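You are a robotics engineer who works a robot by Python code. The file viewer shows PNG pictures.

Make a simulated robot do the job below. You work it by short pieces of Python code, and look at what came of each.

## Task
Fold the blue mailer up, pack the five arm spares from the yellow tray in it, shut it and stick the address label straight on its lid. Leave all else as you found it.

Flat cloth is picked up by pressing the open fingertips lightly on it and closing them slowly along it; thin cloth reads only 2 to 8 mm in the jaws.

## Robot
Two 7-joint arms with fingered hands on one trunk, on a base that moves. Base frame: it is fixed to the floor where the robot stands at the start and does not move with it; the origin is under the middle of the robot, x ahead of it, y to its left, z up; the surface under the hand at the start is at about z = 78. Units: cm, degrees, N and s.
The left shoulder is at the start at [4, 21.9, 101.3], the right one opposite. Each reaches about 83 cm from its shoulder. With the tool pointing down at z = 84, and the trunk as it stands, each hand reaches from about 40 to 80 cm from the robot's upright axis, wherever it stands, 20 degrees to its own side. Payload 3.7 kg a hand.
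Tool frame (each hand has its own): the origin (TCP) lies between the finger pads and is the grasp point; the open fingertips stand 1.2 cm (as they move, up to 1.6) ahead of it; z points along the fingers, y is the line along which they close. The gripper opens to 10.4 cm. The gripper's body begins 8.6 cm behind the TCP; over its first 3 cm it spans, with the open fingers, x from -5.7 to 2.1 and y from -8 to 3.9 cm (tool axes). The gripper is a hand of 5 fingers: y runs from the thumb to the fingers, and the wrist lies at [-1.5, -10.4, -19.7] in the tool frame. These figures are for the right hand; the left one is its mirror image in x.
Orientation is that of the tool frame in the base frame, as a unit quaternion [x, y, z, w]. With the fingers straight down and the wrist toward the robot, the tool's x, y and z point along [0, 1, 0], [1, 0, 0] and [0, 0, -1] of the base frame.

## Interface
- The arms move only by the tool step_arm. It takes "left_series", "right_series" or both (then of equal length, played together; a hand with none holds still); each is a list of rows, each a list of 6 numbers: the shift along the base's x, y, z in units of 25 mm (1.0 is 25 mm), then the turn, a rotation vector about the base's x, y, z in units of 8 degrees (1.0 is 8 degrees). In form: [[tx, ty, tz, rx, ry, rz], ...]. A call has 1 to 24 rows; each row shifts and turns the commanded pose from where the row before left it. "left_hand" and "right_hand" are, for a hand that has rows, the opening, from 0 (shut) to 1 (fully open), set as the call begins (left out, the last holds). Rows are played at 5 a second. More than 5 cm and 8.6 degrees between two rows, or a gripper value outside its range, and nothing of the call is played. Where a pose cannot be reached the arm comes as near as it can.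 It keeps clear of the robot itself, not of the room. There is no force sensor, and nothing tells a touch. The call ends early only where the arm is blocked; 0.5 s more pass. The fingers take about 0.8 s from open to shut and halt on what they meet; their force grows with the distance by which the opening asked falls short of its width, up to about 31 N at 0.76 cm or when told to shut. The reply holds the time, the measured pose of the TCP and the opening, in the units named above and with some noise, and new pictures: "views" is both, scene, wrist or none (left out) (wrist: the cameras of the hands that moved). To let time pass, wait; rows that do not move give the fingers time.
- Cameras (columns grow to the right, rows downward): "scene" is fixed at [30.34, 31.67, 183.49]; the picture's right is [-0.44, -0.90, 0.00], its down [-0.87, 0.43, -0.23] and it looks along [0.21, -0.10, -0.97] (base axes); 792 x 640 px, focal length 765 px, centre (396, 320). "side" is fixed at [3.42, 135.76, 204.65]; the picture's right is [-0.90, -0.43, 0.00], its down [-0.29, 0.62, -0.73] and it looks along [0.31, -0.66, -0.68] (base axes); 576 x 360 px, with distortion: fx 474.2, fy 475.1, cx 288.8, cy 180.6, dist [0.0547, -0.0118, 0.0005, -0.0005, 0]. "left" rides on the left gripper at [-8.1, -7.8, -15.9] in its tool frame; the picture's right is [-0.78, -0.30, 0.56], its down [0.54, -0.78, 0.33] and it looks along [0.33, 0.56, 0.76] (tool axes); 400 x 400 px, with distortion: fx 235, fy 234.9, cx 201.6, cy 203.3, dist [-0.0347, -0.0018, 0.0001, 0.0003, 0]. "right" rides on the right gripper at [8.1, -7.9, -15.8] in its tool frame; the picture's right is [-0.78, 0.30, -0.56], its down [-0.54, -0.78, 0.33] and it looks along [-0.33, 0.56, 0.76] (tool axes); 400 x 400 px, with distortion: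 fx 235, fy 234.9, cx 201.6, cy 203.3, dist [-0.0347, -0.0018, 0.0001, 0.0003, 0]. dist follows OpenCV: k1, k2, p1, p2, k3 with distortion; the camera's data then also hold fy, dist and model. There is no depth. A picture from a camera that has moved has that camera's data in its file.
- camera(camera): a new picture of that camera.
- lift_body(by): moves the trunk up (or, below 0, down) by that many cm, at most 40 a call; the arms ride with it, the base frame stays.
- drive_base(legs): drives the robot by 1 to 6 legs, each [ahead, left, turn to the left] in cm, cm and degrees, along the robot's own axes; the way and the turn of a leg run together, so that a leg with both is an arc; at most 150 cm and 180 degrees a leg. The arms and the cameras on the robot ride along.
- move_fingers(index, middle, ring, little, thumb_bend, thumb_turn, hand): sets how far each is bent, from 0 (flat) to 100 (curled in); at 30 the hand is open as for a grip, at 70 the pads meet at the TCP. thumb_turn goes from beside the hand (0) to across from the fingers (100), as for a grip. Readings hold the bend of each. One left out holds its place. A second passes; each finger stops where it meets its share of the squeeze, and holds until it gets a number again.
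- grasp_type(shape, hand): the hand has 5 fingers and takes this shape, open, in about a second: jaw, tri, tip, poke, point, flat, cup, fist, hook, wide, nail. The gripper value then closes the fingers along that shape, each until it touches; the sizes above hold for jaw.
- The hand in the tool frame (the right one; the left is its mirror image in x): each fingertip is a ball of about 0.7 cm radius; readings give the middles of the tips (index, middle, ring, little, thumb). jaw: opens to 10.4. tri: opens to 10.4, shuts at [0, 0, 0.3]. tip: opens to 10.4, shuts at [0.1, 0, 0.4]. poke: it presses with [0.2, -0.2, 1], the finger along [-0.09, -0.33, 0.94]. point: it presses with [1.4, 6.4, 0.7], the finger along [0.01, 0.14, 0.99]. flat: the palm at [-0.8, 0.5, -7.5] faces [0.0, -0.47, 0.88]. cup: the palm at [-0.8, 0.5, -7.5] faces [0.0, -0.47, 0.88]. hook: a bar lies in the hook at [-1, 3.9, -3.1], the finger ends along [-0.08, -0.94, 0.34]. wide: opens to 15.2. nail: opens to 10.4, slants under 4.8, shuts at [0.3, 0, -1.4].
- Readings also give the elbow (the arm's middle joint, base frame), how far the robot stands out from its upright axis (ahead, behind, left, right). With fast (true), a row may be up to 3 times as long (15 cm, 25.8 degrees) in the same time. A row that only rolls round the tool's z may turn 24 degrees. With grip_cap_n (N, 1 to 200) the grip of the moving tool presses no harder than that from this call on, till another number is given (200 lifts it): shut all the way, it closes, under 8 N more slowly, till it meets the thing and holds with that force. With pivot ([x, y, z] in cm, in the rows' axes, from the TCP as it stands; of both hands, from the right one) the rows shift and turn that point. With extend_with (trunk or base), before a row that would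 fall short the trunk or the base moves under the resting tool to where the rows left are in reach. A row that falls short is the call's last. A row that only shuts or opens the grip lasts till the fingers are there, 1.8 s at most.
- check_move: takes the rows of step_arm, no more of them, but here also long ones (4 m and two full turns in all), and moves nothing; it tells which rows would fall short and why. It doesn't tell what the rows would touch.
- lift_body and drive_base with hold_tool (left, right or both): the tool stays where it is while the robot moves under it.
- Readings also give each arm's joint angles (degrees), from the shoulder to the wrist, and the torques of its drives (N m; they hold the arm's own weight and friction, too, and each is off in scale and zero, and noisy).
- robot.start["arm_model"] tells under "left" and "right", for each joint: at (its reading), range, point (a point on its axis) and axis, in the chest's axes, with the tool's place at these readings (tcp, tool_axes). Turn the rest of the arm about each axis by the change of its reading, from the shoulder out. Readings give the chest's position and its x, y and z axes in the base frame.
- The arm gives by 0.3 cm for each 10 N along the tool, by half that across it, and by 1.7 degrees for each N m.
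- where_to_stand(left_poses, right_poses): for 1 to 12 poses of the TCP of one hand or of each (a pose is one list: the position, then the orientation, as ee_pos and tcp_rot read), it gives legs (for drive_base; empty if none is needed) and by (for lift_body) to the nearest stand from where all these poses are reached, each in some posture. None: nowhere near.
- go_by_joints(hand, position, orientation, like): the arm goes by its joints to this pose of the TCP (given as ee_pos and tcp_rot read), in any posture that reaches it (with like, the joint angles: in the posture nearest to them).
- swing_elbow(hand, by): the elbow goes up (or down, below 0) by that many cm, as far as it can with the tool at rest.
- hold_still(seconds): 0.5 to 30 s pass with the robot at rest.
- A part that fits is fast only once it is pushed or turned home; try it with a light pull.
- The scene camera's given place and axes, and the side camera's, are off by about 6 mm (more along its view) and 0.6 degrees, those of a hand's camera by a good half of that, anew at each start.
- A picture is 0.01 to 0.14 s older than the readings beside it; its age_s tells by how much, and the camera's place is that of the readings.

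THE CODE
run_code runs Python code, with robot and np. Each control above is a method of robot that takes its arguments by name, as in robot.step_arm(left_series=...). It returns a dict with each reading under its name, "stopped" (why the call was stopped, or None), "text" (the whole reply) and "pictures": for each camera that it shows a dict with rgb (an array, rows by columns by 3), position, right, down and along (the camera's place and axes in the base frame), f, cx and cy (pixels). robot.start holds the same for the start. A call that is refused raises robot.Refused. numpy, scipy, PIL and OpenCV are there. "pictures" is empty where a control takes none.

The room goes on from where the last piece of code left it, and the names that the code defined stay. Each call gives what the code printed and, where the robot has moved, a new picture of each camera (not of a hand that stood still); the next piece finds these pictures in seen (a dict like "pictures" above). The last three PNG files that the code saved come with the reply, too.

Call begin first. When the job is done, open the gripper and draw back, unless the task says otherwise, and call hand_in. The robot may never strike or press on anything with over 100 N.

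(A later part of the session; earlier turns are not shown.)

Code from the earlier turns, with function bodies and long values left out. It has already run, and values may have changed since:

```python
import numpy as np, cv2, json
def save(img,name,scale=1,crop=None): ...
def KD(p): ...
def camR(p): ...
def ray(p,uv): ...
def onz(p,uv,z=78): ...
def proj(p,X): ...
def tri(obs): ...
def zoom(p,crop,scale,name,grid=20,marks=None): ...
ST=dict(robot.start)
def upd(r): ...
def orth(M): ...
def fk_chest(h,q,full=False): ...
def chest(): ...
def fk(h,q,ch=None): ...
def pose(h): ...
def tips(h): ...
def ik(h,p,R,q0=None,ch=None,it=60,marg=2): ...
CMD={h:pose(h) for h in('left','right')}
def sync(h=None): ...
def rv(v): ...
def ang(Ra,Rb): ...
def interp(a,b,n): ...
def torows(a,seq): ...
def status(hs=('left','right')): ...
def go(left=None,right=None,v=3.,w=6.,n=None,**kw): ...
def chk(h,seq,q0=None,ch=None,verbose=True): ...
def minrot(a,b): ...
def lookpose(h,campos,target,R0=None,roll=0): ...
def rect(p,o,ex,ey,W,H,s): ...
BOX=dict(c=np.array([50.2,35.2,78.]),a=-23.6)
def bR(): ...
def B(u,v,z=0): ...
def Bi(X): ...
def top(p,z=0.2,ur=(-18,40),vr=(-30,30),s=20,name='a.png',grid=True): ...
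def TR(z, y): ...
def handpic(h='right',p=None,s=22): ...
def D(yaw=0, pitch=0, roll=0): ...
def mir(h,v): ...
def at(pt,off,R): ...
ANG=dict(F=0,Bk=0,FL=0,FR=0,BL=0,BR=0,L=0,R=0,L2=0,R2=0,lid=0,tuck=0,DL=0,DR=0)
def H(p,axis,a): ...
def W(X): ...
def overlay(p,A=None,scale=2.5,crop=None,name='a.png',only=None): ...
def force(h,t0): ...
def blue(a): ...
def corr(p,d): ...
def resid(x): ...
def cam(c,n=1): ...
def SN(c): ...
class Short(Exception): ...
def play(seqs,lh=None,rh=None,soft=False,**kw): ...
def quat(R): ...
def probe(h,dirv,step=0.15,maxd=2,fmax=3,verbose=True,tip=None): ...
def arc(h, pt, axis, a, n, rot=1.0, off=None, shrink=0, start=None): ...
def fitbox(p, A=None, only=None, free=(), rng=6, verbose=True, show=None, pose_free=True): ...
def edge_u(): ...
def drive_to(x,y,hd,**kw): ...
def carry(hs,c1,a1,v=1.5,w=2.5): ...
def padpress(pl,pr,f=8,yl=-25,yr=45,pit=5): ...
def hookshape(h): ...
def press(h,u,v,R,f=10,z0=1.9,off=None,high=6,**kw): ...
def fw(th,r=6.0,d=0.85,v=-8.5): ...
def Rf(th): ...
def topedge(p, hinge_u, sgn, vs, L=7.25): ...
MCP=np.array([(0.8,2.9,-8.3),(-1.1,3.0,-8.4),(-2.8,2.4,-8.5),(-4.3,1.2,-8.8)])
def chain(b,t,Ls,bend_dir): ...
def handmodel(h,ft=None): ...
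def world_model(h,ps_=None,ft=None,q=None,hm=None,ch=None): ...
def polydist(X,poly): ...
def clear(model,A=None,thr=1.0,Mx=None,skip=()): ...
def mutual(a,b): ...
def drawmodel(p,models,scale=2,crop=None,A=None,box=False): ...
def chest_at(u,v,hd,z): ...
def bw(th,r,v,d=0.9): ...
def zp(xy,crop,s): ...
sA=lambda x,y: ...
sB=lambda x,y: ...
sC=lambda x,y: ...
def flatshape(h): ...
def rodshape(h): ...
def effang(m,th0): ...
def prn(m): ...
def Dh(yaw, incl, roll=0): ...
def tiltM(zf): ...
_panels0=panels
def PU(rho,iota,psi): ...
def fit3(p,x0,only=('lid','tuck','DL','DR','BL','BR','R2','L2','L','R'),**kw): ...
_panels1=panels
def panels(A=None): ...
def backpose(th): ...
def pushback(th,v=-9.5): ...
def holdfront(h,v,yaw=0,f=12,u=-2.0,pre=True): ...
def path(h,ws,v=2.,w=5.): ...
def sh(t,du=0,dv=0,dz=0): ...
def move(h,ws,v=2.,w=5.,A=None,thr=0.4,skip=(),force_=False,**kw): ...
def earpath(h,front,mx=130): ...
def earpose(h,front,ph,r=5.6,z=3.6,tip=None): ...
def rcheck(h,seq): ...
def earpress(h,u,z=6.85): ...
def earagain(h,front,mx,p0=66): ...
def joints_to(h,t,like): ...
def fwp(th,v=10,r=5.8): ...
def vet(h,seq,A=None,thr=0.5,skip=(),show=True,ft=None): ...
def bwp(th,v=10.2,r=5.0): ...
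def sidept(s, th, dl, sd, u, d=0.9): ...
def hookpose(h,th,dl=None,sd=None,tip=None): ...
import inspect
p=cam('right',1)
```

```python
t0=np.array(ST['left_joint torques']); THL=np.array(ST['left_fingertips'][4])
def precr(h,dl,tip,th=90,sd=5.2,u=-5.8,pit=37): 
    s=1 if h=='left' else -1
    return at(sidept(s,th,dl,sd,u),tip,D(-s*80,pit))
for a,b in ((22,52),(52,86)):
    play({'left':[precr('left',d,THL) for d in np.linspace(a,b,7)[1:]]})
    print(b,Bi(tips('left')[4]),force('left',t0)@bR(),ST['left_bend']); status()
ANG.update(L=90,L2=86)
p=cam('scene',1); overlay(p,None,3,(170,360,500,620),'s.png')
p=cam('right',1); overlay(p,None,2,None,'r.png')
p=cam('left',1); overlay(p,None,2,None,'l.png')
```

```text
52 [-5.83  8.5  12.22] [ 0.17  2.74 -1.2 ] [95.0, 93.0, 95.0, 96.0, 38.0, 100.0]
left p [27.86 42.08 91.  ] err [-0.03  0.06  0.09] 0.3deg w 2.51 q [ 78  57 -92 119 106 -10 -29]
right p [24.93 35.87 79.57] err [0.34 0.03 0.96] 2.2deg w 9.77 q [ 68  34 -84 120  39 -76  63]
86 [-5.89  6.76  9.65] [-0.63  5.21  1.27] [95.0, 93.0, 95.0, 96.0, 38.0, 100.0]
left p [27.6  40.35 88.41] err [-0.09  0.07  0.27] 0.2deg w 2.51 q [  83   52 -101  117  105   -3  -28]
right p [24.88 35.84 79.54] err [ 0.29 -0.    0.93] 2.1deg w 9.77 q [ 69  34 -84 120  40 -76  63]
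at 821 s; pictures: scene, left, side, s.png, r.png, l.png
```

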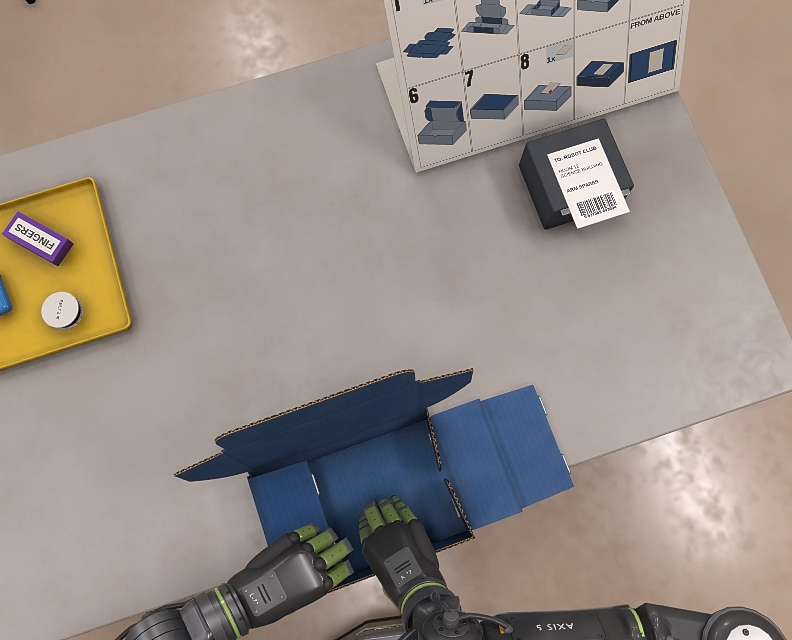

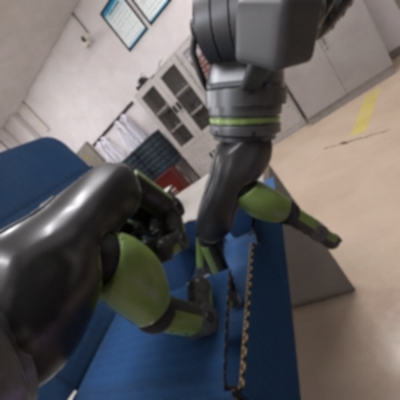

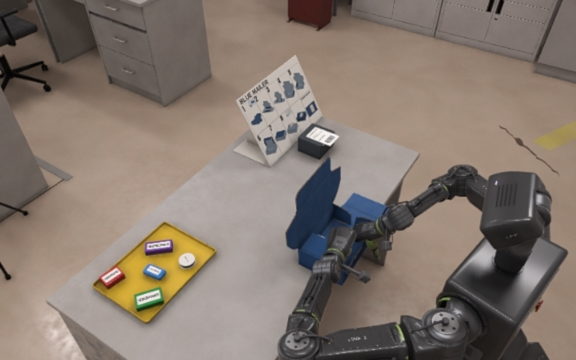

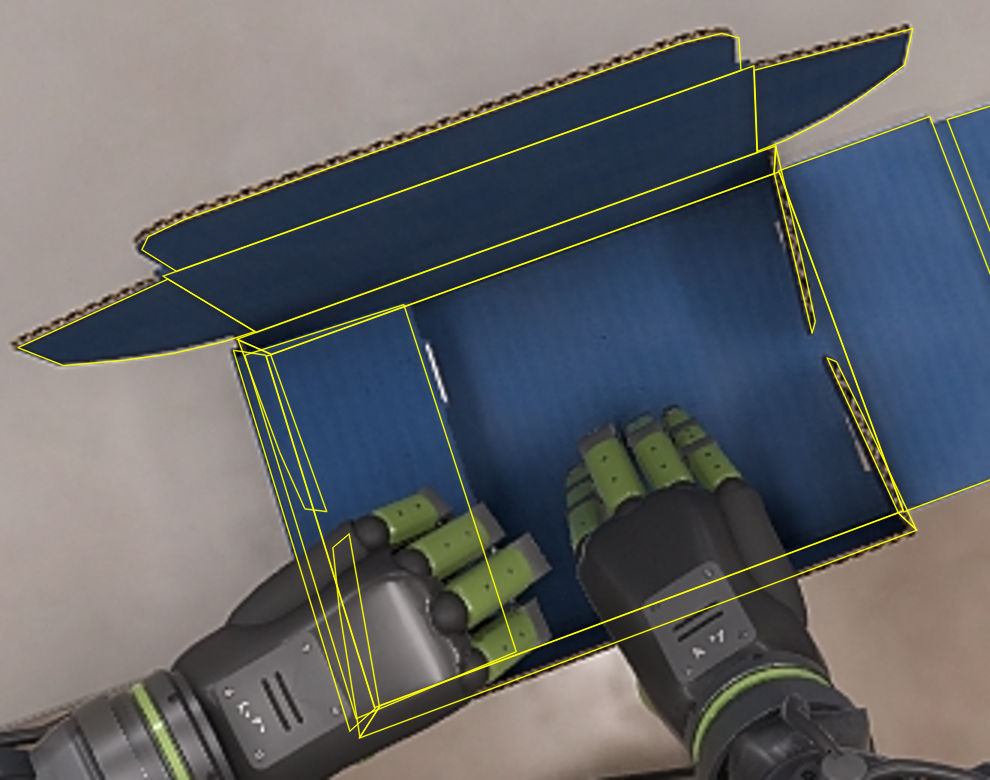

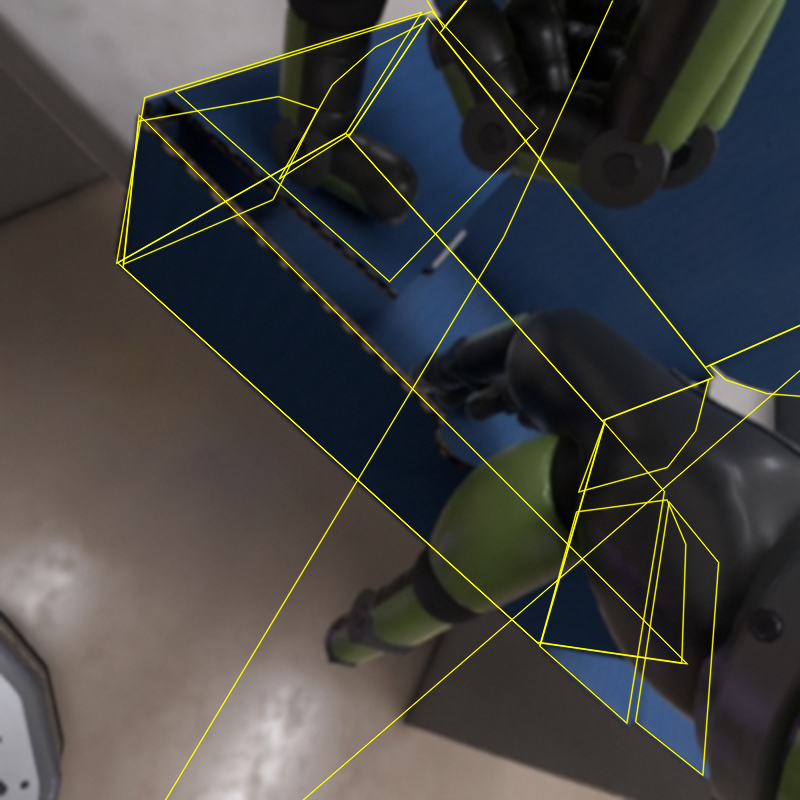

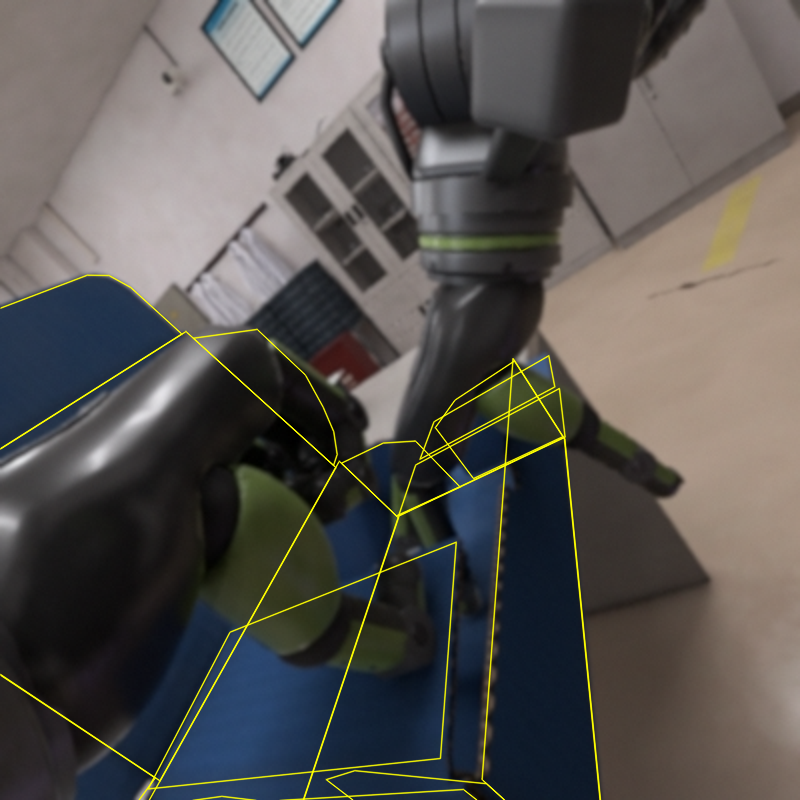

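```python
seq=[precr('left',np.interp(f,[0,1],[86,30]),THL,th=np.interp(f,[0,1],[90,55])) for f in np.linspace(0,1,13)[1:]]
seq+=path('left',[seq[-1]])[0:0]
vet('left',seq,dict(L=70,L2=50),0.3,skip=('L','L2'))
play({'left':seq}); status()
p=cam('scene',1); overlay(p,dict(L=62,L2=45),3,(150,360,480,620),'s.png')
p=cam('right',1); overlay(p,dict(L=62,L2=45),2,None,'r.png',only=('L','L2','F'))
```

```text
vet left ik 0.01  {} other (3.8, 'index1', 'palm') printer 50.1
left p [28.72 51.65 90.95] err [-0.24  0.01  0.16] 0.4deg w 2.49 q [ 57  73 -68 121 135 -24 -62]
right p [24.91 35.87 79.55] err [0.32 0.03 0.94] 2.2deg w 9.77 q [ 69  34 -84 120  40 -76  63]
at 827 s; pictures: scene, left, side, s.png, r.png
```

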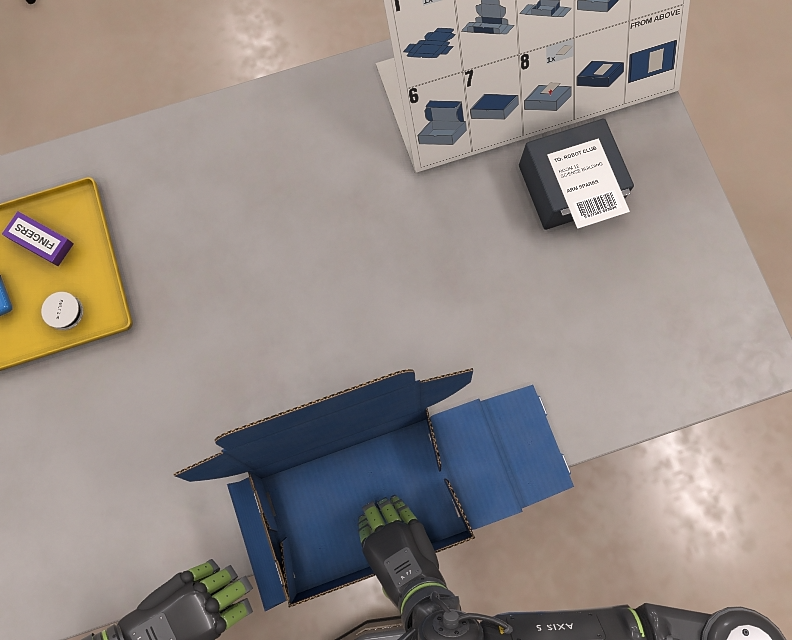

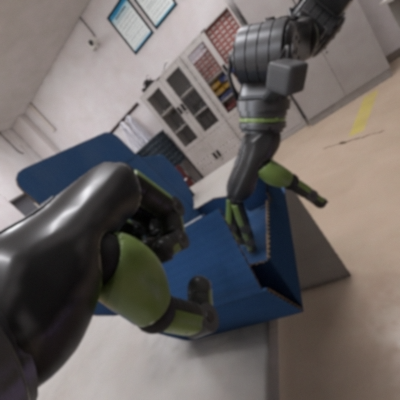

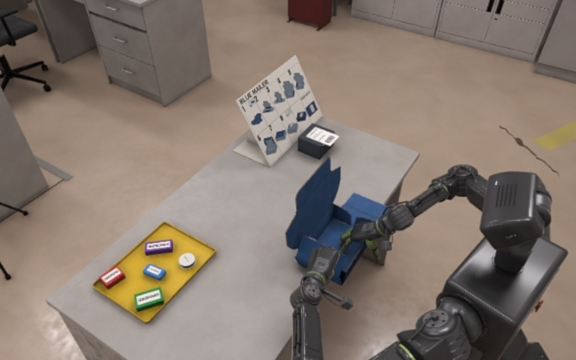

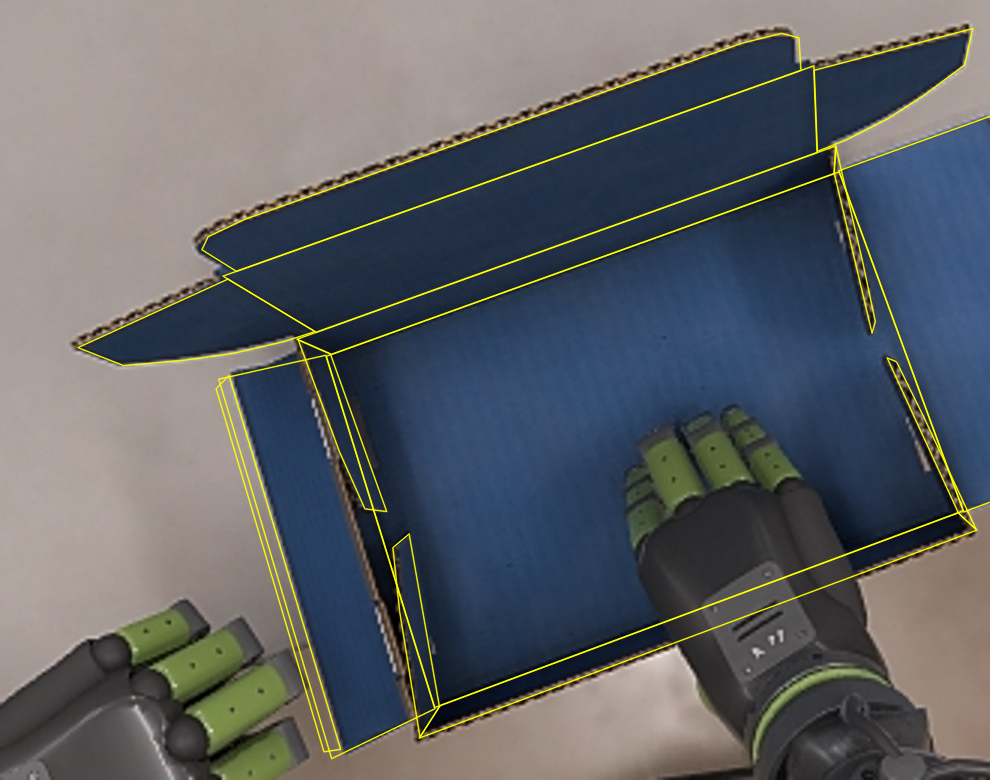

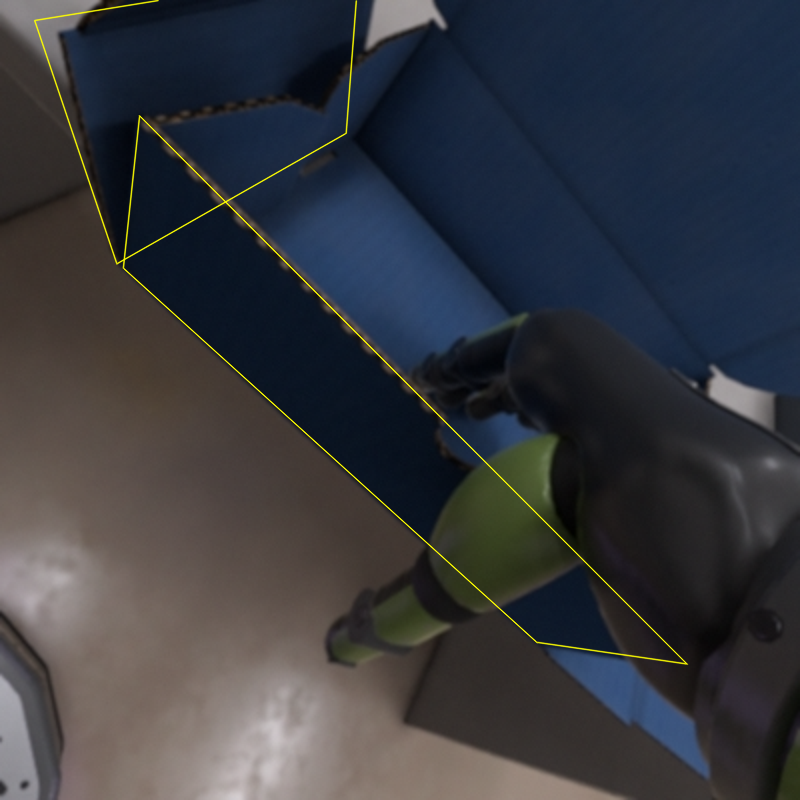

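```python
p=cam('scene',2)
r=fit3(p,dict(L=67,L2=65),only=('L','L2')); print(r)
pl=cam('left',1)
for A in (dict(L=67,L2=68),):
    overlay(p,A,3,(150,360,480,620),'s.png'); overlay(pl,A,2,None,'l.png',only=('L','L2','F'))
print(MCP)
```

```text
BOX [32.5  37.21 78.  ] -6.40 n 79 med 0.26 {'L': 75.1, 'L2': 47.1}
{'L': 75.1, 'L2': 47.1}
[[ 0.8  2.9 -8.3]
 [-1.1  3.  -8.4]
 [-2.8  2.4 -8.5]
 [-4.3  1.2 -8.8]]
at 831 s; pictures: s.png, l.png
```

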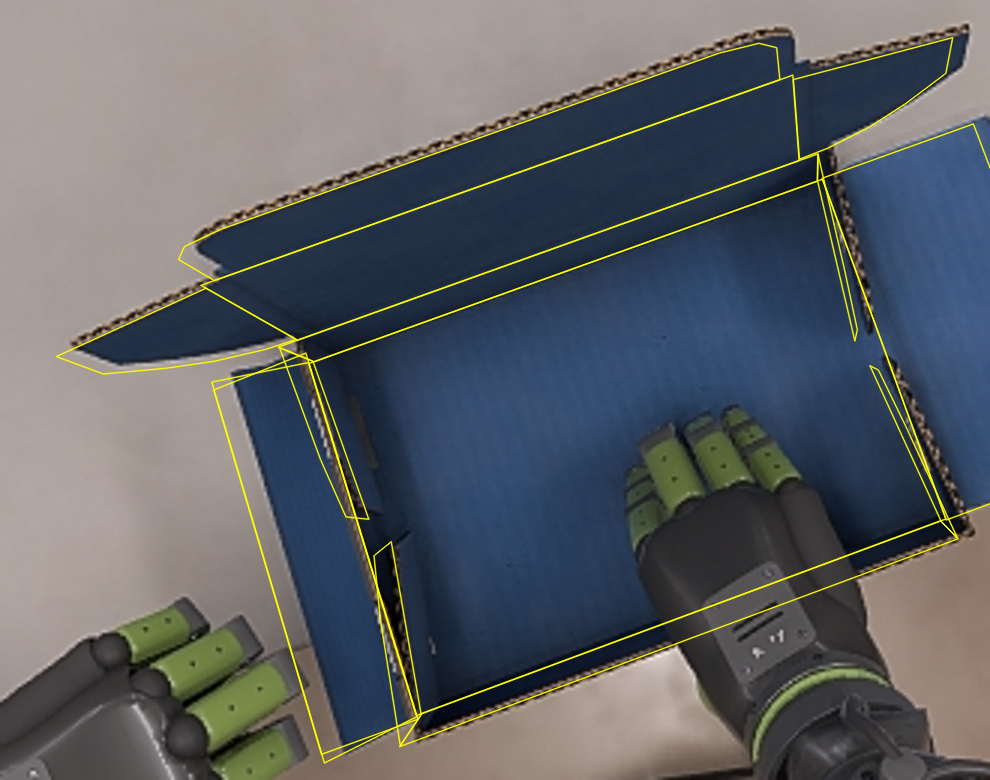

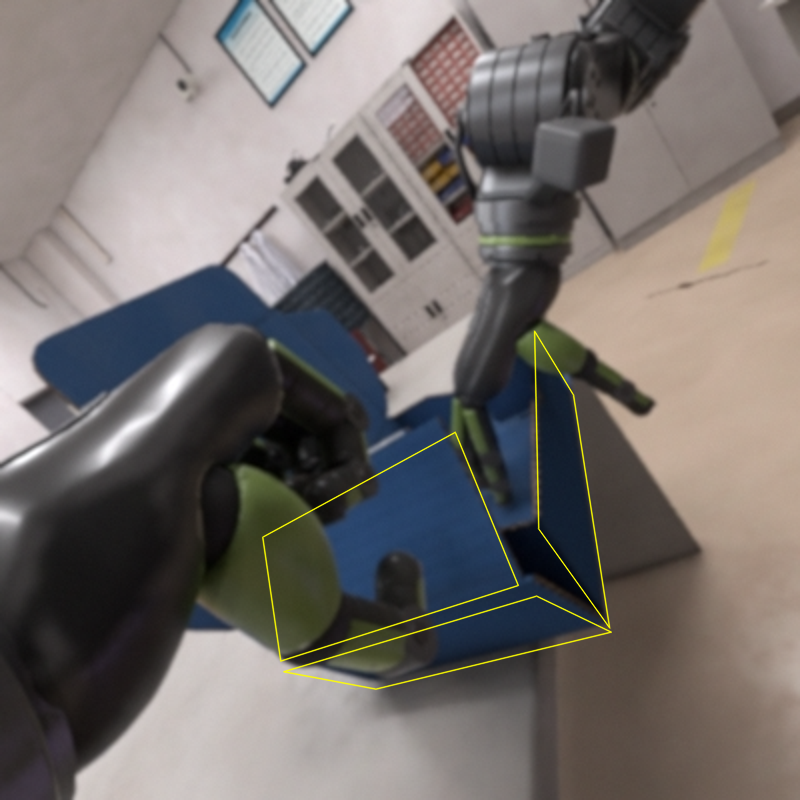

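```python
BOX['c']=np.array([32.46,36.36,78.]); BOX['a']=-6.35
r=fit3(p,dict(L=67,L2=65),only=('L','L2'),pose_free=False); BOX['c']=np.array([32.46,36.36,78.]); BOX['a']=-6.35
ANG.update(L=68,L2=60)
def jawft(h,w):
    z=0.35+0.4*np.sin(np.pi*w/10.4); y=w/2+0.72
    return mir(h,np.array([[0.6,y,z],[-1.1,y,z+.05],[-2.75,y+.1,z-.35],[-4.25,y+.1,z-1.9],[0,-y,z-.1]]))
def rollpose(h,th,dl,sd=4.0,zt=4.0,u=-1.0,yaw=90,dt=0.9,df=0.9):
    s=1 if h=='left' else -1
    Pf=Bi(sidept(s,th,dl,sd,u,df)); Pr=Bi(sidept(s,90,max(dl,90),sd,u,df))
    dv=12.3+dt-s*Pr[1]; dz=Pr[2]-zt; w=np.hypot(dv,dz)-1.44; pit=np.degrees(np.arctan2(dz,dv))
    ft=jawft(h,w); return at(B(*Pf),[0,ft[0][1],ft[0][2]],D(-s*yaw,pit)),w,pit
move('left',[sh(CMD['left'],1,7,3)],thr=0.2)
upd(robot.grasp_type(shape='jaw',hand='left')); go(left=(None,None),lh=0.58,n=4); print(ST['left_fingertips'],jawft('left',6.0),ST['left_grip_width'])
for th,dl in ((60,45),(68,60),(90,65),(90,90),(90,105),(90,120),(90,135),(90,150),(90,165),(90,180)):
    t,w,pit=rollpose('left',th,dl); print(th,dl,'w %.2f pit %.0f'%(w,pit),Bi(t[0]).round(1),end=' '); vet('left',[t],dict(L=th,L2=dl),0.4,ft=jawft('left',w))
```

```text
BOX [32.46 36.36 78.  ] -6.35 n 68 med 0.25 {'L': 67.7, 'L2': 58.9}
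vet left ik 0.00  {} other (13.1, 'index1', 'camera') printer 61.1
[[-0.64, 3.68, 0.36], [1.11, 3.67, 0.39], [2.77, 3.74, 0.05], [4.19, 4.03, -1.33], [0.01, -3.84, 0.28]] [[-0.6   3.72  0.74]
 [ 1.1   3.72  0.79]
 [ 2.75  3.82  0.39]
 [ 4.25  3.82 -1.16]
 [-0.   -3.72  0.64]] 5.89
60 45 w 5.91 pit 43 [-1.  19.1  9.4] vet left ik 0.00  {'L2:middle3': 0.0, 'L2:index3': 0.1, 'L2:ring3': 0.3} other (14.2, 'index3', 'palm') printer 58.1
68 60 w 5.91 pit 43 [-1.  16.4  9.5] vet left ik 0.00  {'L2:middle3': 0.0, 'L2:index3': 0.1} other (11.6, 'index3', 'palm') printer 55.6
90 65 w 5.91 pit 43 [-1.  11.9  8.7] vet left ik 0.00  {'L2:middle3': 0.1, 'L2:index3': 0.1} other (7.3, 'index3', 'palm') printer 51.5
90 90 w 5.91 pit 43 [-1. 11.  7.] vet left ik 0.00  {'L:thumb3': 0.1, 'L2:middle3': 0.1, 'L2:index3': 0.1} other (6.3, 'index3', 'index1') printer 50.6
90 105 w 5.32 pit 35 [-1.  10.9  6.5] vet left ik 0.00  {'L:thumb3': 0.1, 'L2:middle3': 0.1, 'L2:index3': 0.1} other (6.0, 'index3', 'index1') printer 50.4
90 120 w 4.63 pit 27 [-1.  10.8  6. ] vet left ik 0.00  {'L:thumb3': 0.0, 'L2:middle3': 0.1, 'L2:index3': 0.1, 'L2:ring3': 0.4} other (5.9, 'index3', 'index1') printer 50.4
90 135 w 3.84 pit 18 [-1.  10.9  5.5] vet left ik 0.00  {'L:thumb3': 0.0, 'L2:middle3': 0.1, 'L2:index3': 0.1, 'L2:ring3': 0.3} other (6.2, 'index3', 'index1') printer 50.2
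90 150 w 2.98 pit 10 [-1.  11.1  5. ] vet left ik 0.00  {'L:thumb3': 0.0, 'L2:middle3': 0.1, 'L2:index3': 0.1, 'L2:ring3': 0.3} other (6.4, 'middle2', 'index1') printer 50.1
90 165 w 2.06 pit 1 [-1.  11.5  4.6] vet left ik 0.00  {'L:thumb3': 0.0, 'L2:middle3': 0.0, 'L2:index3': 0.1, 'L2:ring3': 0.2} other (6.3, 'middle1', 'index1') printer 49.8
90 180 w 1.09 pit -9 [-1.  11.9  4.3] vet left ik 0.01  {'FL:index3': -0.4, 'L:thumb3': -0.0, 'L2:middle3': 0.0, 'L2:index3': 0.0, 'FL:middle3': 0.1, 'L2:ring3': 0.2, 'BL:middle3': 0.3, 'BL:ring3': 0.3, 'L:thumb2': 0.3} other (6.2, 'middle1', 'index1') printer 49.6
at 837 s; pictures: scene, left, side
```

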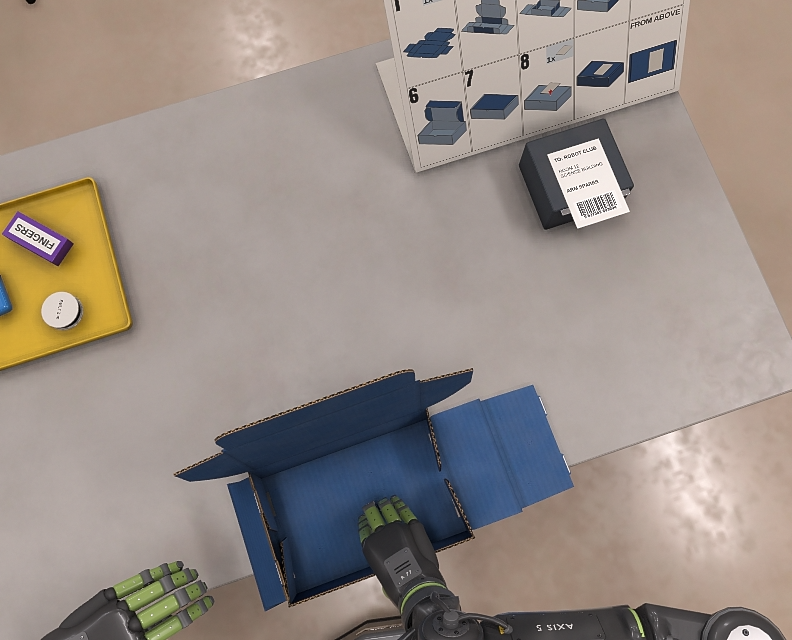

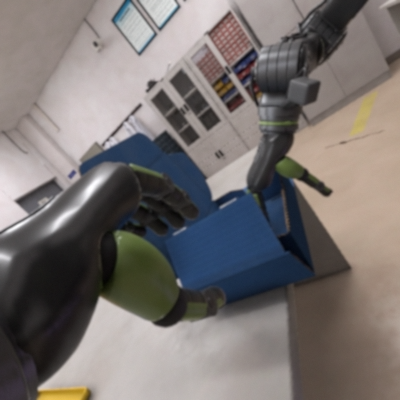

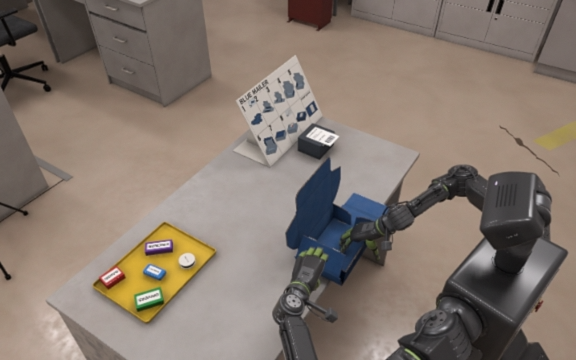

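```python
def jawft(h,w):
    z=0.37; y=w/2+0.72
    return mir(h,np.array([[0.6,y,z],[-1.1,y,z+.03],[-2.75,y+.08,z-.33],[-4.2,y+.35,z-1.7],[0,-y-.1,z-.1]]))
h='left'
move(h,[rollpose(h,55,40)[0]],v=2,w=5)
t0=np.array(ST['left_joint torques'])
seq=[rollpose(h,a,b)[0] for a,b in zip(np.linspace(58,90,9),np.linspace(45,72,9))]+[rollpose(h,90,d)[0] for d in (78,84,90)]
play({h:seq}); print(force(h,t0)@bR(),Bi(tips(h)),ST['left_bend']); status()
ANG.update(L=90,L2=90)
p=cam('scene',1); overlay(p,None,3,(150,360,480,620),'s.png')
p=cam('right',1); overlay(p,None,2,None,'r.png',only=('L','L2','F'))
p=cam('left',1); overlay(p,None,2,None,'l.png',only=('L','L2','F'))
```

```text
vet left ik 0.00  {} other (15.5, 'index3', 'palm') printer 59.3
[-1.56  6.45  1.48] [[-1.64  7.81  9.2 ]
 [ 0.08  7.71  9.28]
 [ 1.77  7.99  9.48]
 [ 3.18  8.72 10.69]
 [-1.   13.38  4.14]] [47.0, 46.0, 47.0, 47.0, 47.0, 99.0]
left p [32.65 47.16 84.96] err [-0.01  0.    0.19] 0.3deg w 5.99 q [ 43  53 -55  97 140 -42 -81]
right p [24.91 35.84 79.54] err [ 0.32 -0.    0.93] 2.1deg w 9.74 q [ 69  34 -84 120  40 -76  63]
at 846 s; pictures: scene, left, side, s.png, r.png, l.png
```

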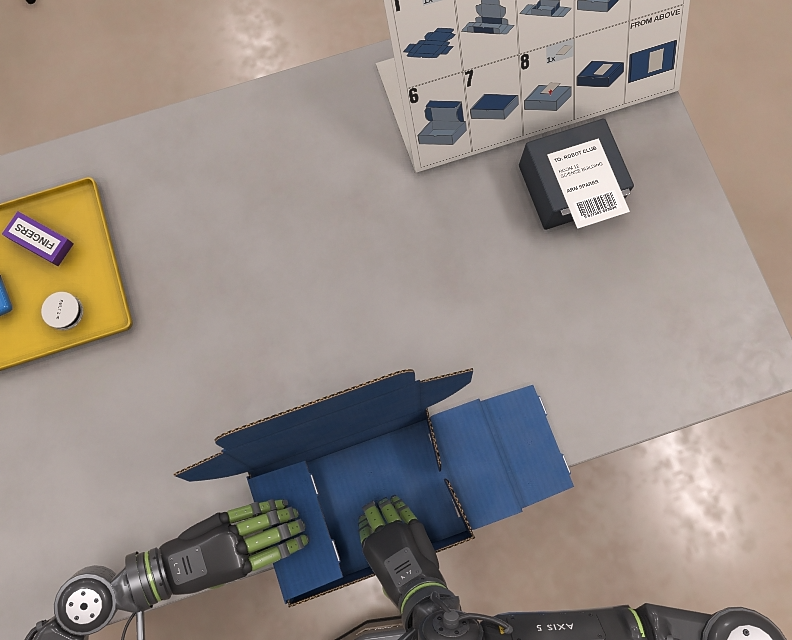

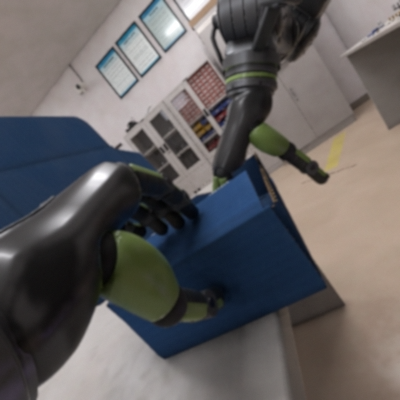

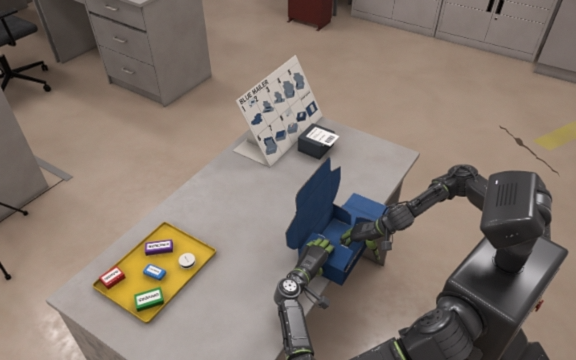

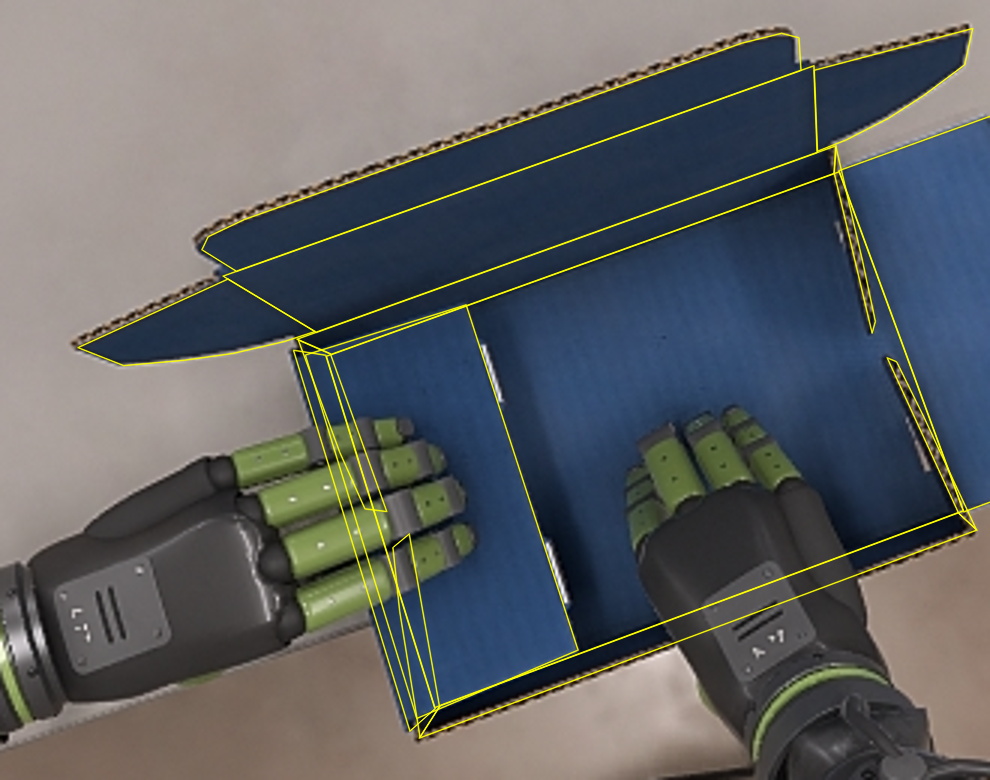

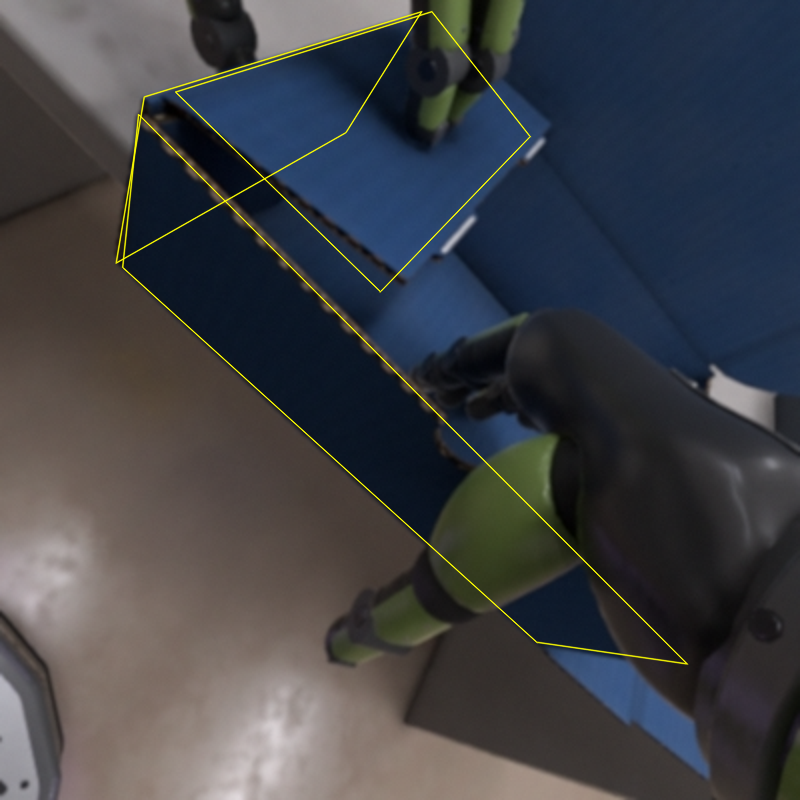

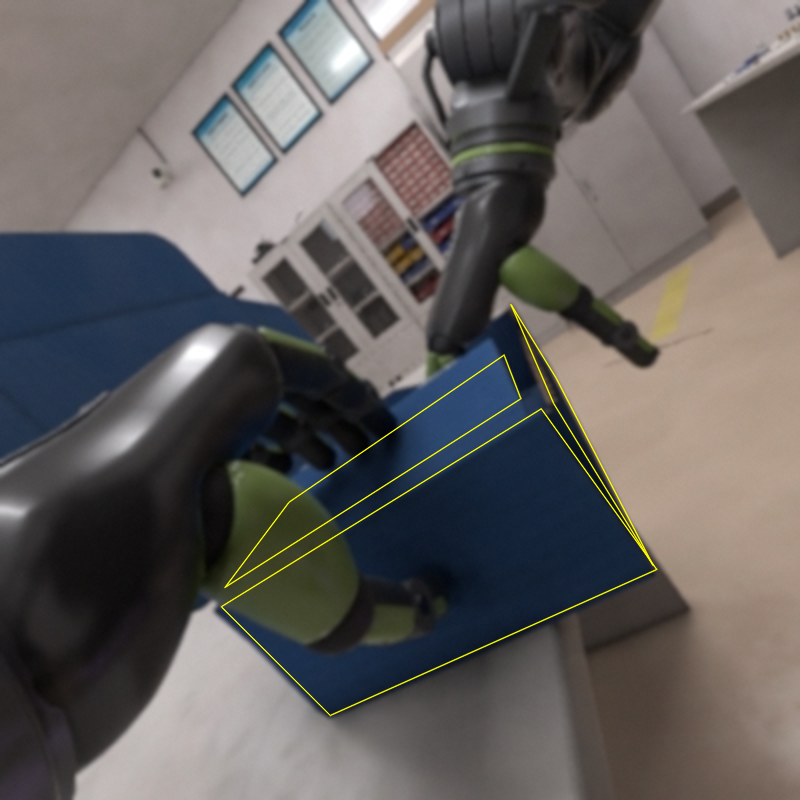

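```python
def rollsteps(h,dls,**kw):
    t0=np.array(ST[h+'_joint torques'])
    for d in dls:
        t,w,pit=rollpose(h,90,d,**kw)
        go(**{h:t,h[0]+'h':float(w/10.4)},n=2)
        T=Bi(tips(h)); print(d,'w %.2f'%w,ST[h+'_grip_width'],'mid',T[1],'th',T[4],'F',force(h,t0)@bR(),ST[h+'_bend'],np.round(ST[h+'_joint angles']).astype(int))
rollsteps('left',(102,112,122,132,141,150))
ANG.update(L=90,L2=148)
p=cam('scene',1); overlay(p,None,3,(150,360,480,620),'s.png')
p=cam('right',1); overlay(p,None,2,None,'r.png',only=('L','L2','F'))
p=cam('left',1); overlay(p,None,2,None,'l.png',only=('L','L2','F'))
```

```text
102 w 5.45 5.5 mid [0.07 7.53 8.52] th [-1.03 13.39  4.31] F [-0.66  1.93  0.82] [49.0, 48.0, 50.0, 49.0, 50.0, 100.0] [ 49  54 -60  99 133 -41 -72]
112 w 5.01 4.68 mid [0.06 7.67 7.27] th [-0.96 13.05  4.27] F [-1.97  2.4   0.27] [52.0, 51.0, 55.0, 55.0, 53.0, 100.0] [ 54  54 -65 100 126 -41 -64]
122 w 4.53 4.5 mid [-0.05  7.84  6.8 ] th [-1.16 13.3   4.29] F [-3.74  6.36  3.23] [52.0, 51.0, 55.0, 56.0, 53.0, 100.0] [ 59  53 -69 100 120 -42 -57]
132 w 4.01 4.05 mid [-0.    7.85  6.08] th [-1.19 13.02  4.27] F [-4.35  6.87  1.83] [54.0, 53.0, 56.0, 57.0, 55.0, 100.0] [ 64  53 -74 101 114 -43 -50]
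141 w 3.51 3.71 mid [0.09 8.21 5.49] th [-1.01 12.97  4.48] F [-5.69  6.93  2.5 ] [56.0, 55.0, 58.0, 59.0, 56.0, 100.0] [ 68  51 -77 101 108 -45 -43]
150 w 2.98 3.16 mid [-0.09  8.79  5.06] th [-1.17 13.22  4.56] F [-6.95  8.56  3.66] [57.0, 57.0, 59.0, 61.0, 59.0, 100.0] [ 71  50 -79 101 104 -48 -38]
at 856 s; pictures: scene, left, side, s.png, r.png, l.png
```

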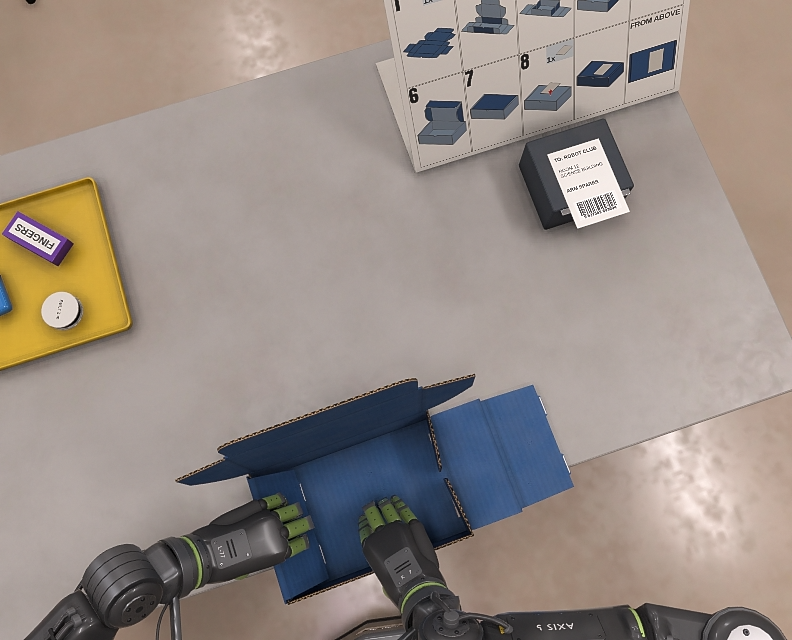

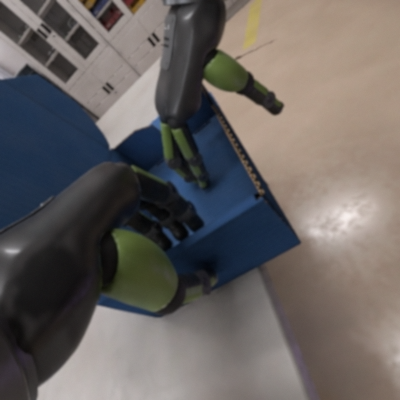

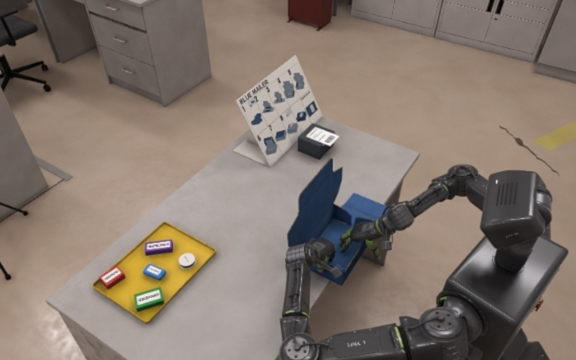

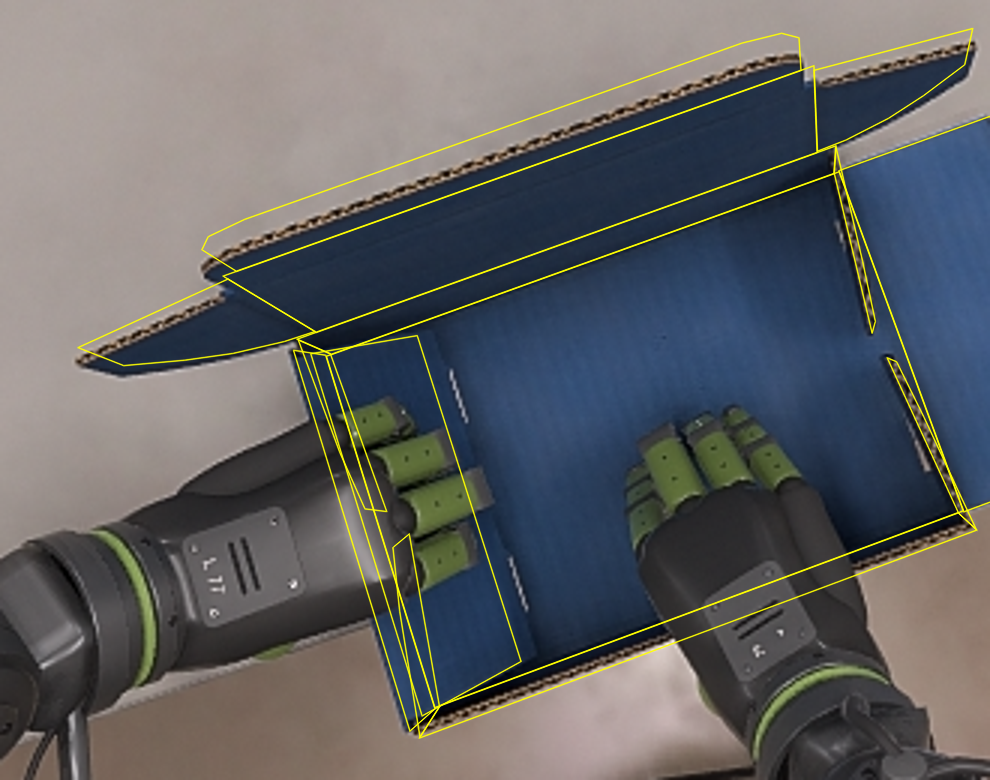

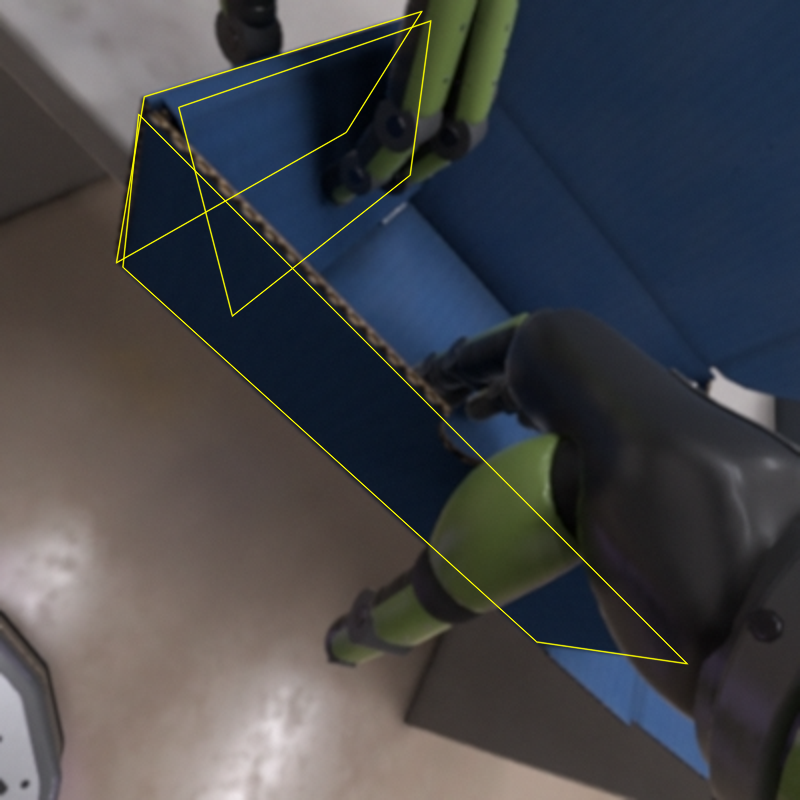

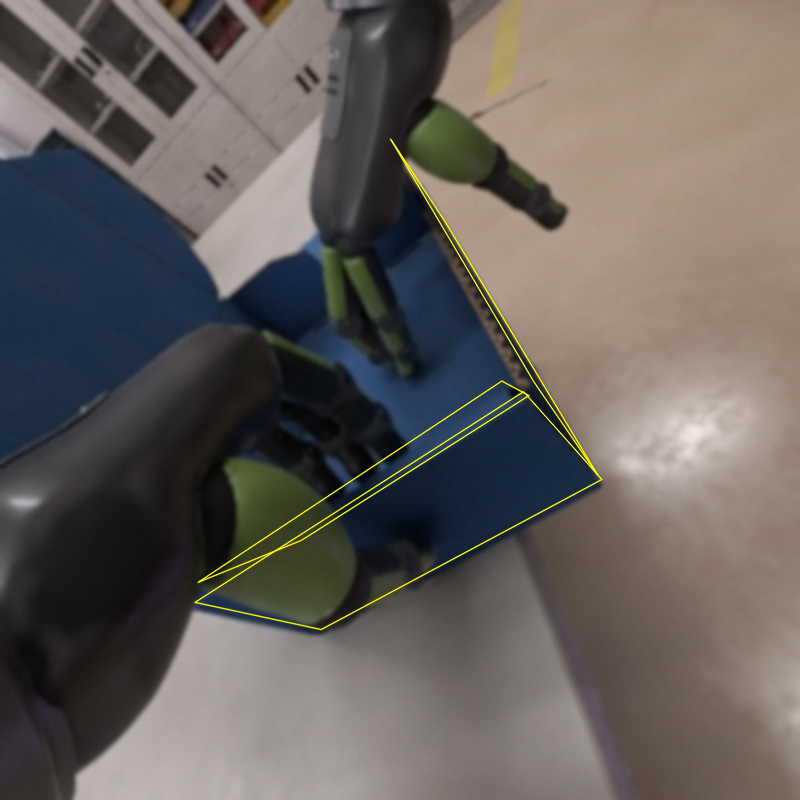

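```python
rollsteps('left',(158,166,173,180),zt=3.8)
ANG.update(L=90,L2=178,F=90,Bk=89.5,FL=90,BL=90)
p=cam('scene',1); zoom(p,(220,430,380,620),5,'s.png')
go(left=(None,None),lh=0,n=3); print(ST['left_grip_width'],Bi(tips('left')),ST['left_bend'])
p=cam('scene',1); zoom(p,(220,430,380,620),5,'s2.png')
p=cam('right',1); overlay(p,None,2,None,'r.png',only=('L','L2','F'))
```

```text
158 w 2.52 2.52 mid [0.17 9.7  4.46] th [-1.05 13.05  4.09] F [ 0.62  4.29 -0.98] [63.0, 62.0, 61.0, 63.0, 62.0, 100.0] [ 72  49 -80 101 102 -50 -36]
166 w 2.00 2.19 mid [0.13 9.99 4.34] th [-0.98 13.07  4.15] F [-0.36  3.2  -0.13] [64.0, 63.0, 63.0, 65.0, 63.0, 100.0] [ 76  48 -83 101 101 -52 -33]
173 w 1.54 1.81 mid [0.14 9.97 4.28] th [-0.96 13.06  4.3 ] F [-0.72  0.38  2.65] [64.0, 63.0, 64.0, 66.0, 64.0, 100.0] [ 78  46 -85 100  99 -55 -30]
180 w 1.07 1.57 mid [-0.03  9.94  4.19] th [-1.07 13.07  4.51] F [ 1.49 -1.71  3.25] [64.0, 63.0, 65.0, 66.0, 64.0, 100.0] [ 80  44 -86 100  96 -58 -26]
1.54 [[-1.81 10.12  4.26]
 [-0.04 10.03  4.24]
 [ 1.74 10.16  4.65]
 [ 3.21 10.17  5.74]
 [-1.11 12.99  4.53]] [64.0, 63.0, 65.0, 66.0, 65.0, 100.0]
at 865 s; pictures: scene, left, side, s.png, s2.png, r.png
```

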